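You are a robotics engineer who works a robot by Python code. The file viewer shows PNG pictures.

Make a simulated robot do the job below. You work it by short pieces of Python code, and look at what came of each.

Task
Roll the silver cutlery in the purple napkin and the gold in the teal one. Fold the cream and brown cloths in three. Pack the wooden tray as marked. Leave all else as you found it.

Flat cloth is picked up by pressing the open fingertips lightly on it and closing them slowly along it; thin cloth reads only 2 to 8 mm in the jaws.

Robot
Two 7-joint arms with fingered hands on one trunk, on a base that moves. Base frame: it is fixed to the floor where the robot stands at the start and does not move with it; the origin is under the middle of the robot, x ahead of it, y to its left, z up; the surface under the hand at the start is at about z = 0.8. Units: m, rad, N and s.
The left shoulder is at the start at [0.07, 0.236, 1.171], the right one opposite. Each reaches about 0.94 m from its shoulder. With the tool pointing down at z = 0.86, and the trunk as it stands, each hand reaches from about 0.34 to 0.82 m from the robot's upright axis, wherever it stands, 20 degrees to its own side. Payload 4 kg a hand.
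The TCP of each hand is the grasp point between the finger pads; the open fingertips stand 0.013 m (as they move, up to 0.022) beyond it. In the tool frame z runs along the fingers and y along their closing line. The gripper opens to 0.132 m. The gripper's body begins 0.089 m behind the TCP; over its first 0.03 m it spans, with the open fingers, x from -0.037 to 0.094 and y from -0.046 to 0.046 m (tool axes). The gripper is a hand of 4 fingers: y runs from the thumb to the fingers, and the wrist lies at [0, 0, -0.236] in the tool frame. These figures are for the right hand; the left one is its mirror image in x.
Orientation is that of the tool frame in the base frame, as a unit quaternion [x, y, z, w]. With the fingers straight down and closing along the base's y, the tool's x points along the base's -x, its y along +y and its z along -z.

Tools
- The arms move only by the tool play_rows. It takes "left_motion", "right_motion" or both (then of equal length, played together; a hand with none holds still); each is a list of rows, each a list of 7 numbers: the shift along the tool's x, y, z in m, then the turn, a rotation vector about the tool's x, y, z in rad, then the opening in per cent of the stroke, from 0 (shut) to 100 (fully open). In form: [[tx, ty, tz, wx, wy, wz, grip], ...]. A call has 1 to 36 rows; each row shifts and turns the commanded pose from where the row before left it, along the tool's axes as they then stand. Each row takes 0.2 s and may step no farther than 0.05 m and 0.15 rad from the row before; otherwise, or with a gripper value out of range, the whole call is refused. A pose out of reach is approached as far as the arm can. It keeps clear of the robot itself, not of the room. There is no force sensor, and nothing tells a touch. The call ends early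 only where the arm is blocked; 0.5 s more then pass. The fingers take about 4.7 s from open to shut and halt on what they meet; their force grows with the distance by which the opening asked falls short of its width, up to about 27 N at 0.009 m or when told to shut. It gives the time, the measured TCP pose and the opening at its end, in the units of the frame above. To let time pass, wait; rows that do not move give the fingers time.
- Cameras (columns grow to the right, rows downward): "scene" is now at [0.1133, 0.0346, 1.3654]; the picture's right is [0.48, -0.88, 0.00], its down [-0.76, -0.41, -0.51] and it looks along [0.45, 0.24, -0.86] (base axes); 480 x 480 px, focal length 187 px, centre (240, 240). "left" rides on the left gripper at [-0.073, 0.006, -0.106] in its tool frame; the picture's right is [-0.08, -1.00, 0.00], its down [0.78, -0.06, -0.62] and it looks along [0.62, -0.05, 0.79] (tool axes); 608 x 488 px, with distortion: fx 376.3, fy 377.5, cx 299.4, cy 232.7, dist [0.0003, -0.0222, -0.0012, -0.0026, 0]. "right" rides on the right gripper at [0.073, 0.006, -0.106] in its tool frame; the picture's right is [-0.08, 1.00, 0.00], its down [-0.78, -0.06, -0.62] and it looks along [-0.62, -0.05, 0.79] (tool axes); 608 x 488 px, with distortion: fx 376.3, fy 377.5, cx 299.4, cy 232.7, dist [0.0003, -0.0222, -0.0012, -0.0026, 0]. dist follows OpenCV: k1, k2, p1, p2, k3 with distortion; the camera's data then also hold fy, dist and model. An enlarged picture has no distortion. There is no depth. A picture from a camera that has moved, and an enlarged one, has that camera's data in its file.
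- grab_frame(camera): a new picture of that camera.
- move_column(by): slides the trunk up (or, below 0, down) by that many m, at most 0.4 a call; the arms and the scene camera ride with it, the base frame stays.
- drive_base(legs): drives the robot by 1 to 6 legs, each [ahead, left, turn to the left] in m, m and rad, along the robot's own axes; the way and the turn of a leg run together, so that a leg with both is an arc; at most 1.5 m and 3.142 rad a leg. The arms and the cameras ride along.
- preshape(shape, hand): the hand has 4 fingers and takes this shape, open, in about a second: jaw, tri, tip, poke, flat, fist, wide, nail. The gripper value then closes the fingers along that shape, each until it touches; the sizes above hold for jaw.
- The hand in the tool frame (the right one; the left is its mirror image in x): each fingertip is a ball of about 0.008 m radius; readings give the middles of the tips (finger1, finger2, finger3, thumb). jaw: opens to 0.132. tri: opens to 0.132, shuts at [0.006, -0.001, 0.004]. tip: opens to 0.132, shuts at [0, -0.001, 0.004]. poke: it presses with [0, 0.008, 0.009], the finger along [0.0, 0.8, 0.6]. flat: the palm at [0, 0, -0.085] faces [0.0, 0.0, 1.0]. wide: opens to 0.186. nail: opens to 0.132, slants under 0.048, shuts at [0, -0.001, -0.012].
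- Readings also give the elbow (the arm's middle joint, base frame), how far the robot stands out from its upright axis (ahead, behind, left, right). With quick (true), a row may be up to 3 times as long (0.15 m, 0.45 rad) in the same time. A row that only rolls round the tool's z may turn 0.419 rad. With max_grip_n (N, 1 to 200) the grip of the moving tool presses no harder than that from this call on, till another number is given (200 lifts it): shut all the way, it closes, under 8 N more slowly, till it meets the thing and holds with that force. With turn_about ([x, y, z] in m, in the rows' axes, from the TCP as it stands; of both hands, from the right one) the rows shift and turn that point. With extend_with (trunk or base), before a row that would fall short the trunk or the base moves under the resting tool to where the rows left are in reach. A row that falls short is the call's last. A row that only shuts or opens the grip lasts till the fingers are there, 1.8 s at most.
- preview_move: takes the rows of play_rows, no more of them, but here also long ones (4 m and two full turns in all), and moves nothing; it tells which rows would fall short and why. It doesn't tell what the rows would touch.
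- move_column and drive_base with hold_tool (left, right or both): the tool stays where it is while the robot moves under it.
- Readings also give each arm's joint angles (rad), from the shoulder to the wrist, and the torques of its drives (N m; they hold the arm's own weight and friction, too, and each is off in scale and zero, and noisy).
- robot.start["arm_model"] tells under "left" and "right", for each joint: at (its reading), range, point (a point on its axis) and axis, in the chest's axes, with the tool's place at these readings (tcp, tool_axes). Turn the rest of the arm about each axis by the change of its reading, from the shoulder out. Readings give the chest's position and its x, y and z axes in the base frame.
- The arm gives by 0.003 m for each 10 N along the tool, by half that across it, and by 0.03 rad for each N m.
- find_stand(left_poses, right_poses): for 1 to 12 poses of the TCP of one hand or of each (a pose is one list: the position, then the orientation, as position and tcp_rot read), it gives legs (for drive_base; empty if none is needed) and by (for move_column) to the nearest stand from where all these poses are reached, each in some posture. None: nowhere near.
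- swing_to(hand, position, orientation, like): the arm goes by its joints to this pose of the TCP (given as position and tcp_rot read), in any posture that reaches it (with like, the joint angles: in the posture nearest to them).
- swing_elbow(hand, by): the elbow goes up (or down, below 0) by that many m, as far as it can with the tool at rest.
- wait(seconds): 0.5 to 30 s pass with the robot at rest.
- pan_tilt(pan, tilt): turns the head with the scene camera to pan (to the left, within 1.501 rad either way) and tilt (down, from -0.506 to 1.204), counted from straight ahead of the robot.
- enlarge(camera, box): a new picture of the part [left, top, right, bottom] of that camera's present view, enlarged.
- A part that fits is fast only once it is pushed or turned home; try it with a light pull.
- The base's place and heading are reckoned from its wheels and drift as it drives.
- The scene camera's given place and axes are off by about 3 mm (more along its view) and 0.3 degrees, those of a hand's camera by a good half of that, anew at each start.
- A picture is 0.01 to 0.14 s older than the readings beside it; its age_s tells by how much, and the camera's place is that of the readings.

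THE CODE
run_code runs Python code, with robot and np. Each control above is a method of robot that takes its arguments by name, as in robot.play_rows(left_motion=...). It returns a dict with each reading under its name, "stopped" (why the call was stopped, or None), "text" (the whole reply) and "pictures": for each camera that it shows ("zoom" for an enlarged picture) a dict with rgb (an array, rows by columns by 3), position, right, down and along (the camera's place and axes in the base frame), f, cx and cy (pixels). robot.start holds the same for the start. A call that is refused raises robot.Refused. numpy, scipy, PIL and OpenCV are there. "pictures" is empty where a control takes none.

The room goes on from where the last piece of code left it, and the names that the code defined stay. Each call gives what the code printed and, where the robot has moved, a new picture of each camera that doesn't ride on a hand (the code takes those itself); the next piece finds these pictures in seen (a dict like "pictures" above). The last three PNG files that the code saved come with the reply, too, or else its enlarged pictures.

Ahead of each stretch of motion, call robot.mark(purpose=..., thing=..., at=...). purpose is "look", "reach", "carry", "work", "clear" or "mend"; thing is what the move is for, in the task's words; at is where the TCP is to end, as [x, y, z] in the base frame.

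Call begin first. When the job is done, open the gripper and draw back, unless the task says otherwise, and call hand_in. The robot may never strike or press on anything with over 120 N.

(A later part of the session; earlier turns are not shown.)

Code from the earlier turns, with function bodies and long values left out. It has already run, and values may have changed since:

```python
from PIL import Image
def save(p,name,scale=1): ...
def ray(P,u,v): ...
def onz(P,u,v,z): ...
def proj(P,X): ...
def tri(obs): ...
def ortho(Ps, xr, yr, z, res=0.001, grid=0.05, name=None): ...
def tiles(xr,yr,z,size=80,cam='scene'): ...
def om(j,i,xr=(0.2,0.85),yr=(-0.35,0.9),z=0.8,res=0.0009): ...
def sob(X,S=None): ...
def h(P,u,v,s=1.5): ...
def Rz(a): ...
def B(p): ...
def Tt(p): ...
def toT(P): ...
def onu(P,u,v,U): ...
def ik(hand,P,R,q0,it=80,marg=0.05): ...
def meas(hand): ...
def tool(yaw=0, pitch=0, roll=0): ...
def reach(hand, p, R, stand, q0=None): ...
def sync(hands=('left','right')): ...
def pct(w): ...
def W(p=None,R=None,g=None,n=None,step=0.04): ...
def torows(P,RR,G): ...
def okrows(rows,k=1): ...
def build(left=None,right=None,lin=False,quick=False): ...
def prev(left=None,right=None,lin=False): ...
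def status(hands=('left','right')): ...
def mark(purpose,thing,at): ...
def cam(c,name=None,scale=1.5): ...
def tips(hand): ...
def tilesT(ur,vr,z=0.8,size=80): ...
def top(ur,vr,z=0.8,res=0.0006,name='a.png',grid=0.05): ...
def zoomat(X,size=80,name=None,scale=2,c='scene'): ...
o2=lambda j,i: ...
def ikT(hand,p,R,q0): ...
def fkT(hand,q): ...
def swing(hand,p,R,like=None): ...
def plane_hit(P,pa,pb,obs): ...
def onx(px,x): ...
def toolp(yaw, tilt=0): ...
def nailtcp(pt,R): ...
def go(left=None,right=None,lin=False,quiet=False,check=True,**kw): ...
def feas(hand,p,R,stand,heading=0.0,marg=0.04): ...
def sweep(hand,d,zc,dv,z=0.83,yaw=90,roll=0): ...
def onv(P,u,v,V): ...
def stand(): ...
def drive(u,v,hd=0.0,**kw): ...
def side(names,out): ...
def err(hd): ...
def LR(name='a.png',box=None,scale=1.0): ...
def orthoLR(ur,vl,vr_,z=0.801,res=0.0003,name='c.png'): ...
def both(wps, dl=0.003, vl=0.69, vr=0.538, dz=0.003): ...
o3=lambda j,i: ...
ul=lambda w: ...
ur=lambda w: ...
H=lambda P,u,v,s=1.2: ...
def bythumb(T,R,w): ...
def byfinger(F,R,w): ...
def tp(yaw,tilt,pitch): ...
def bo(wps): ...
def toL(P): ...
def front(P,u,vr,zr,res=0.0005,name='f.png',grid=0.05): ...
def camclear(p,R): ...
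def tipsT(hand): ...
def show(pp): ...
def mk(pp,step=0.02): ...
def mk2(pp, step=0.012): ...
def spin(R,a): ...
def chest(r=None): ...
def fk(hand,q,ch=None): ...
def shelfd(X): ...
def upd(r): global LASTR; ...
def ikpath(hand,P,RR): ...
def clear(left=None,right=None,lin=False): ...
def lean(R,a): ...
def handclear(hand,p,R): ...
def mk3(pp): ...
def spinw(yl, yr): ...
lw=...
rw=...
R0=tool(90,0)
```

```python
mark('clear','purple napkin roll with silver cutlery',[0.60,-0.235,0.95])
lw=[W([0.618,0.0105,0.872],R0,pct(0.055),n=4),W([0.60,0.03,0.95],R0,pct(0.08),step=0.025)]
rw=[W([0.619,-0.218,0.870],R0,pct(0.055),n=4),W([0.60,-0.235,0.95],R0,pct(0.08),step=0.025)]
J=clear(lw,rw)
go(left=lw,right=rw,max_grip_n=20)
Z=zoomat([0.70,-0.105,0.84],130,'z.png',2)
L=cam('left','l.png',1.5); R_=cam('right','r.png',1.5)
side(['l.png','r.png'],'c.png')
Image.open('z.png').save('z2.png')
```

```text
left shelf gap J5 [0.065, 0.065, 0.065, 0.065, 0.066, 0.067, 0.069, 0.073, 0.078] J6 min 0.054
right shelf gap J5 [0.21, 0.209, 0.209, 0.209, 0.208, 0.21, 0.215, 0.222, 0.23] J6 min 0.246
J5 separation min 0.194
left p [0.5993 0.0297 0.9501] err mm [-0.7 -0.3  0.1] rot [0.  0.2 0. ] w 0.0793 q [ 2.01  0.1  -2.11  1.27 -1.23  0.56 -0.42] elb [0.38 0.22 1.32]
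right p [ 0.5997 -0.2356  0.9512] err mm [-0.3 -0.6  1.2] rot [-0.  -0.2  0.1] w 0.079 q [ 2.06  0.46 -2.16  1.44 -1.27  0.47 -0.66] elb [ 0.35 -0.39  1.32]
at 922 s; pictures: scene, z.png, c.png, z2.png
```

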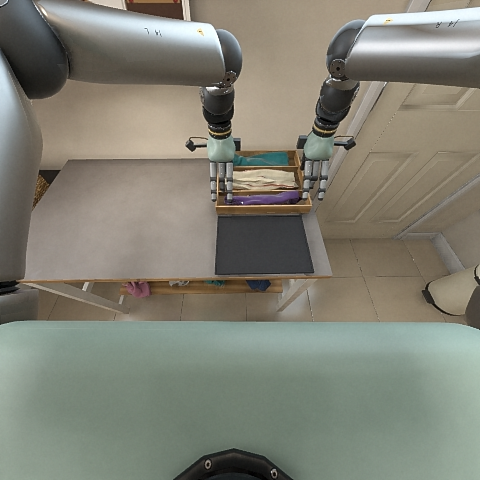

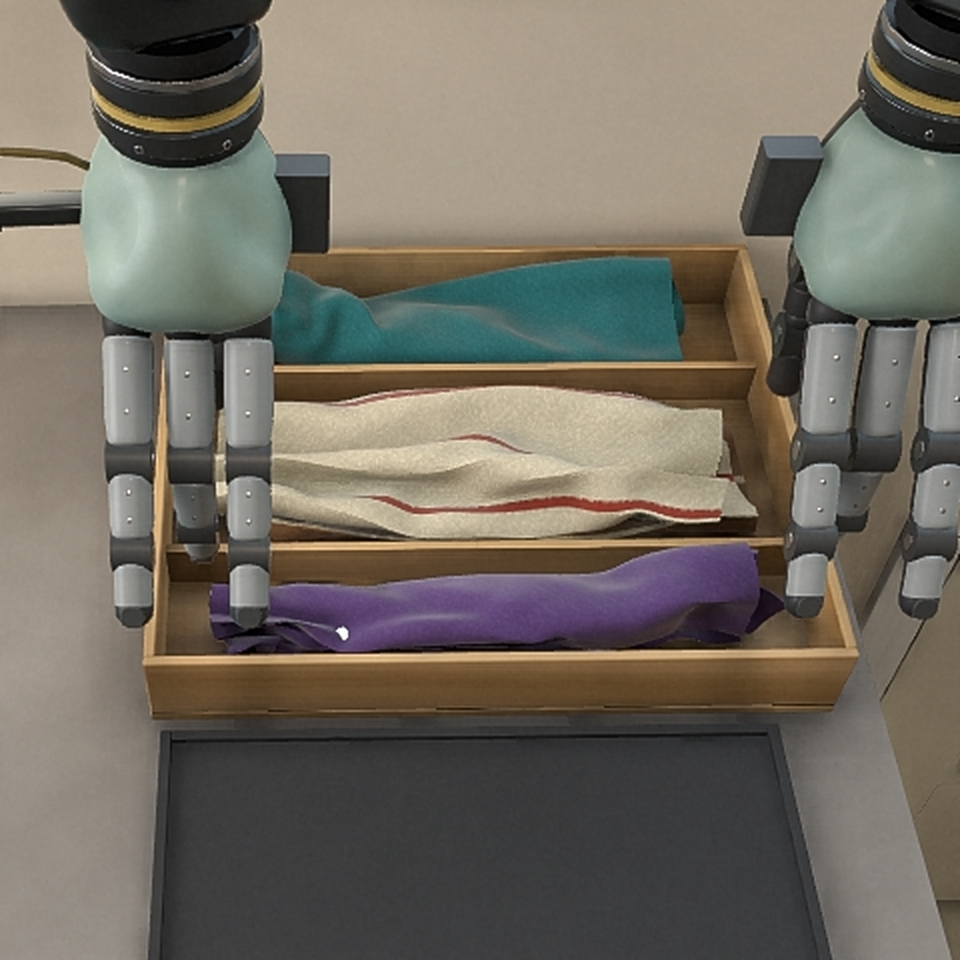

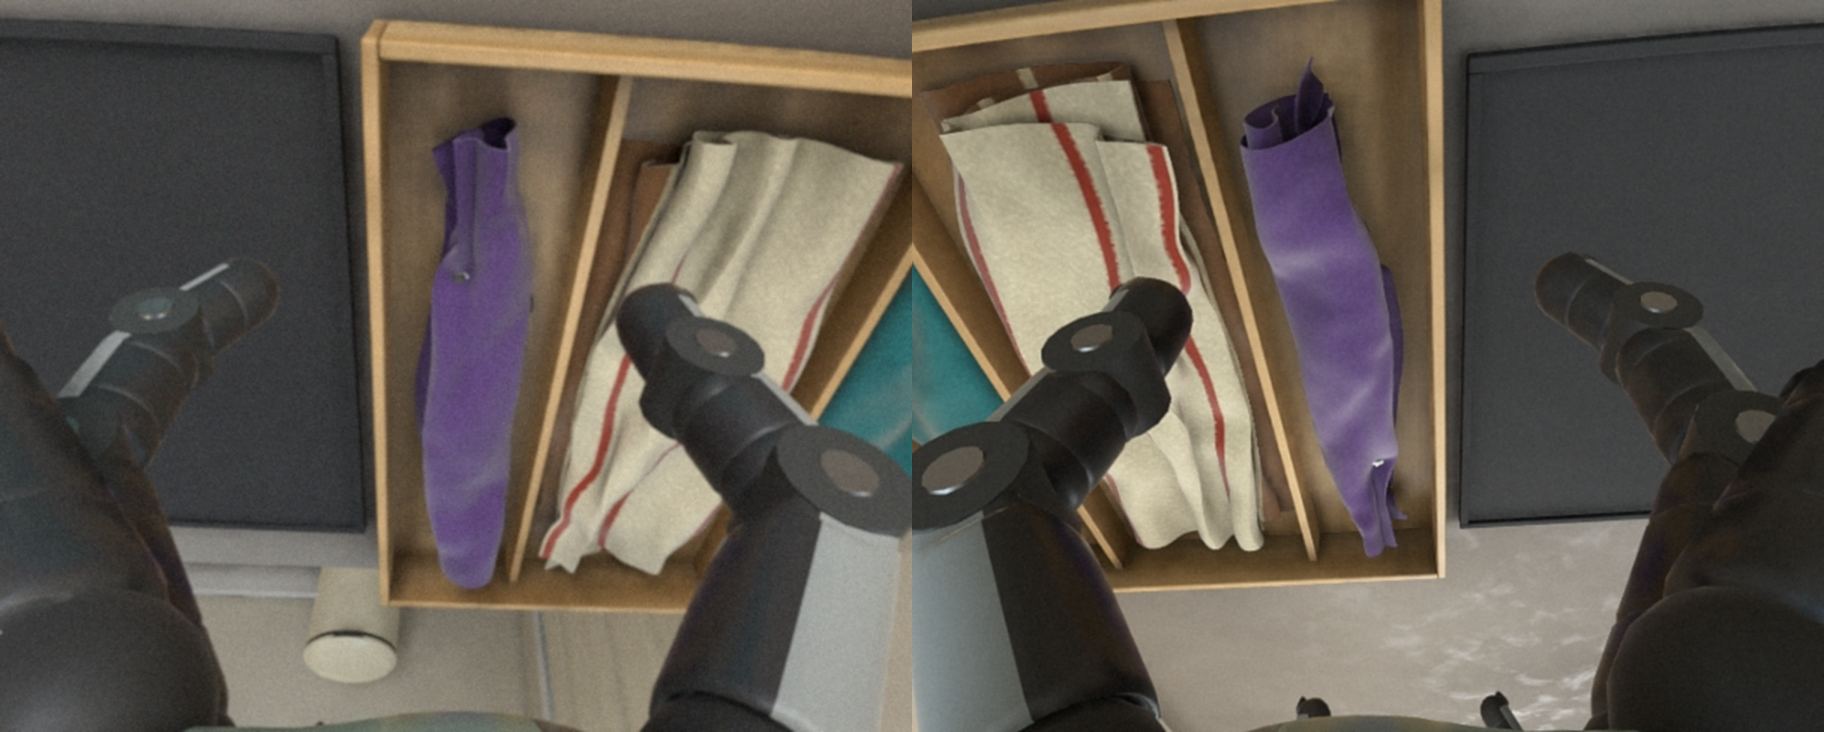

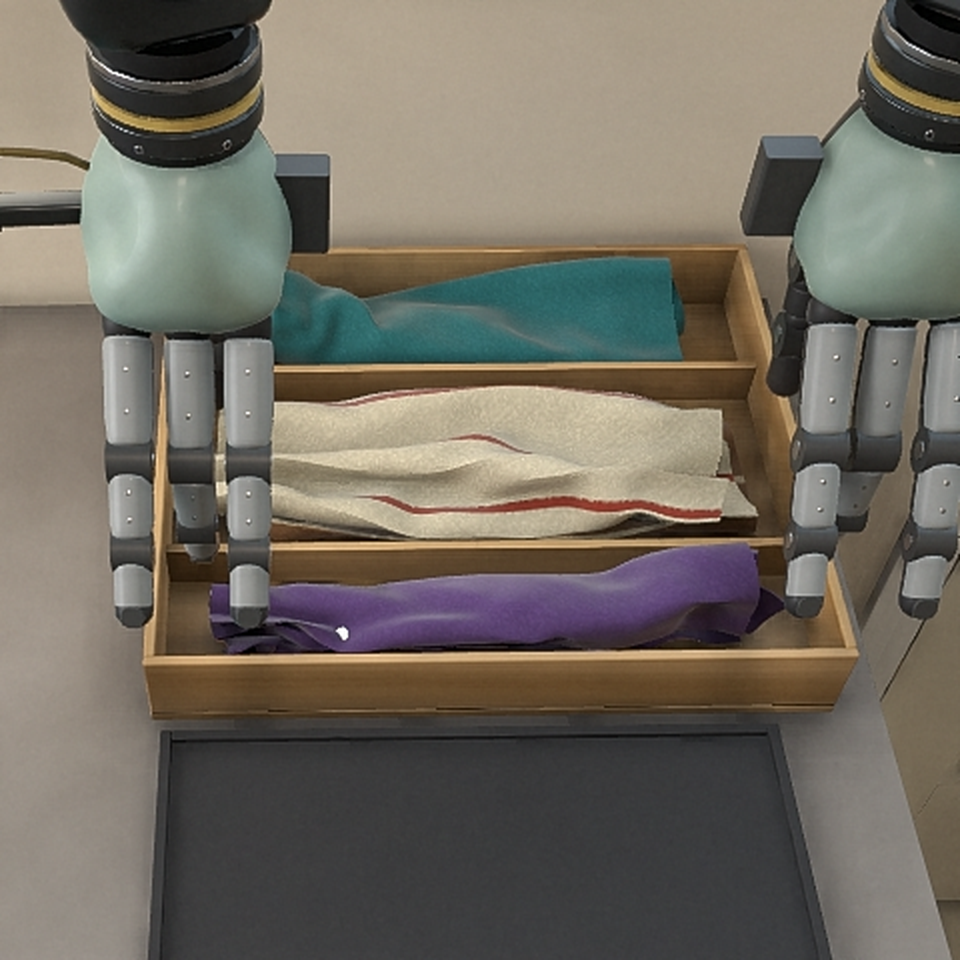

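```python
mark('clear','wooden tray',[0.45,-0.29,0.98])
lw=[W([0.45,0.19,0.98],R0,100,step=0.035)]
rw=[W([0.45,-0.29,0.98],R0,100,step=0.035)]
J=clear(lw,rw)
go(left=lw,right=rw)
Z=zoomat([0.72,-0.105,0.84],110,'z.png',2)
Ps=top((0.54,0.92),(-0.31,0.10),z=0.83,res=0.0004,name='a.png',grid=0.05)
Image.open('z.png').save('z2.png')
```

```text
left shelf gap J5 [0.078, 0.091, 0.11, 0.13, 0.15, 0.171, 0.192, 0.213] J6 min 0.058
right shelf gap J5 [0.23, 0.256, 0.282, 0.309, 0.337, 0.365] J6 min 0.262
J5 separation min 0.226
left p [0.4504 0.1907 0.9803] err mm [0.4 0.7 0.3] rot [0.1 0.1 0.1] w 0.132 q [ 2.29  0.7  -2.14  2.09 -1.25  0.43 -0.27] elb [0.28 0.42 1.36]
right p [ 0.4494 -0.2892  0.9803] err mm [-0.6  0.8  0.3] rot [-0.1 -0.1  0.1] w 0.132 q [ 2.35  0.84 -2.22  2.08 -1.3   0.41 -0.44] elb [ 0.25 -0.5   1.35]
at 925 s; pictures: scene, z.png, a.png, z2.png
```

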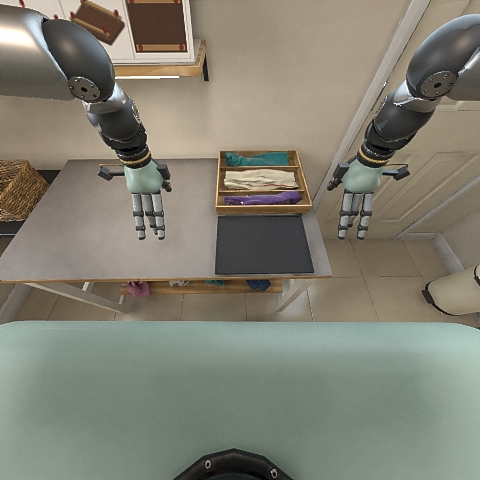

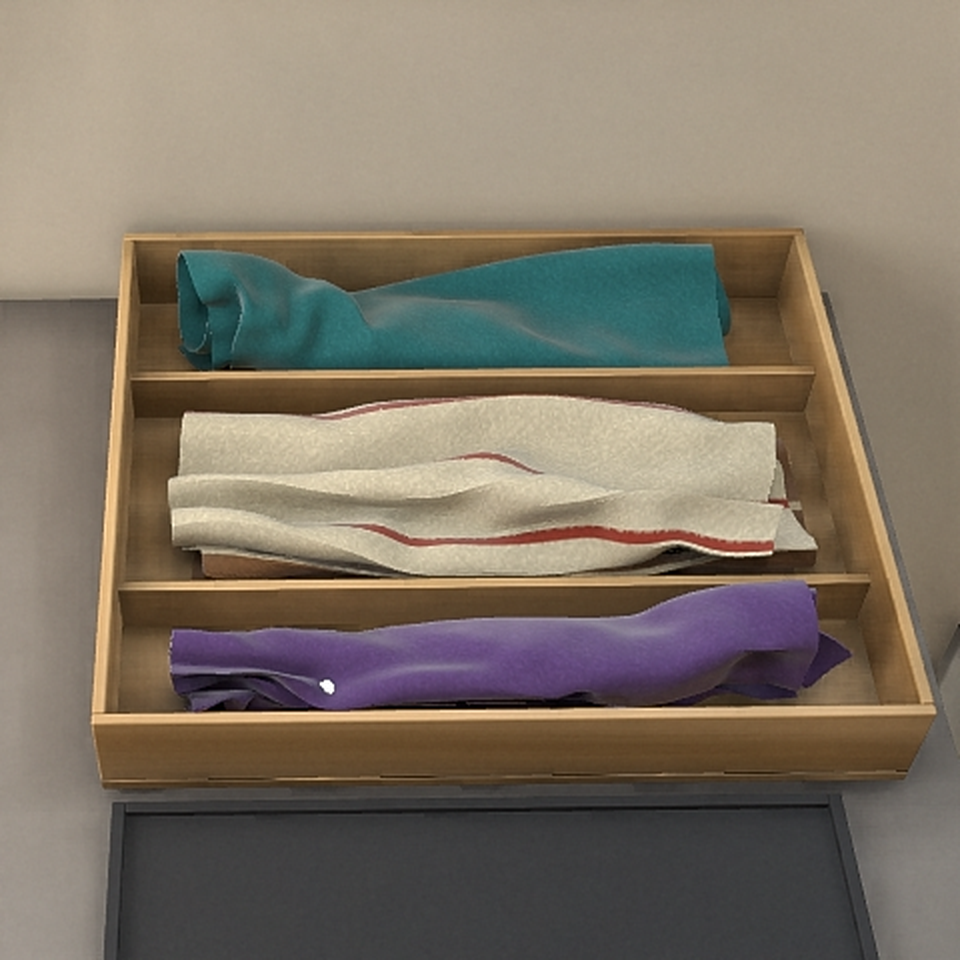

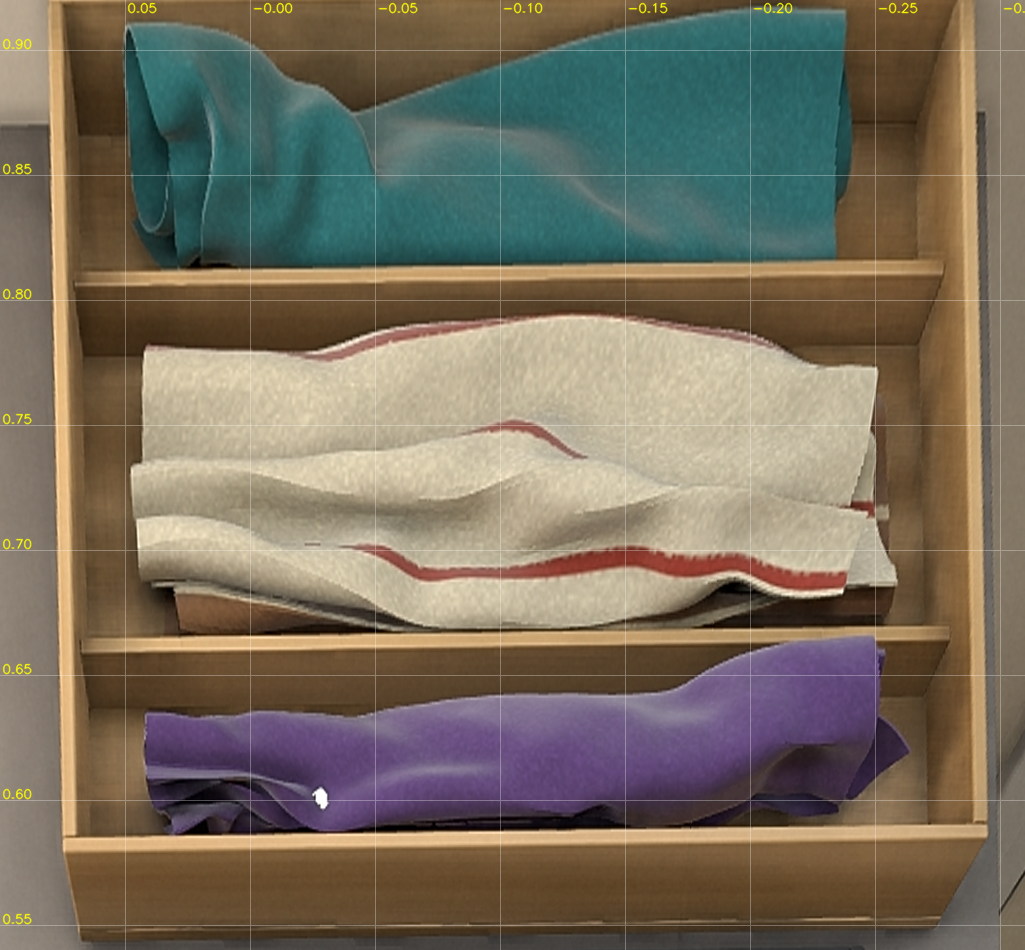

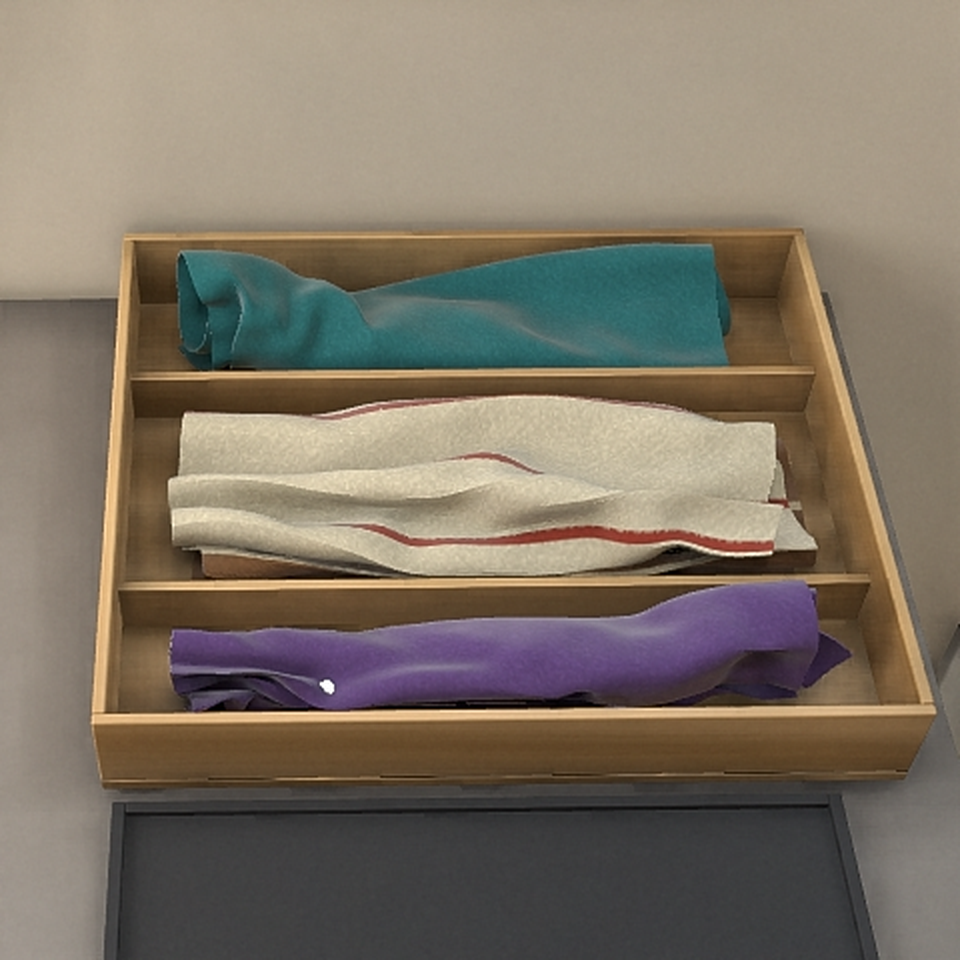

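Request:
hand_in()

```text
Handed in.
```

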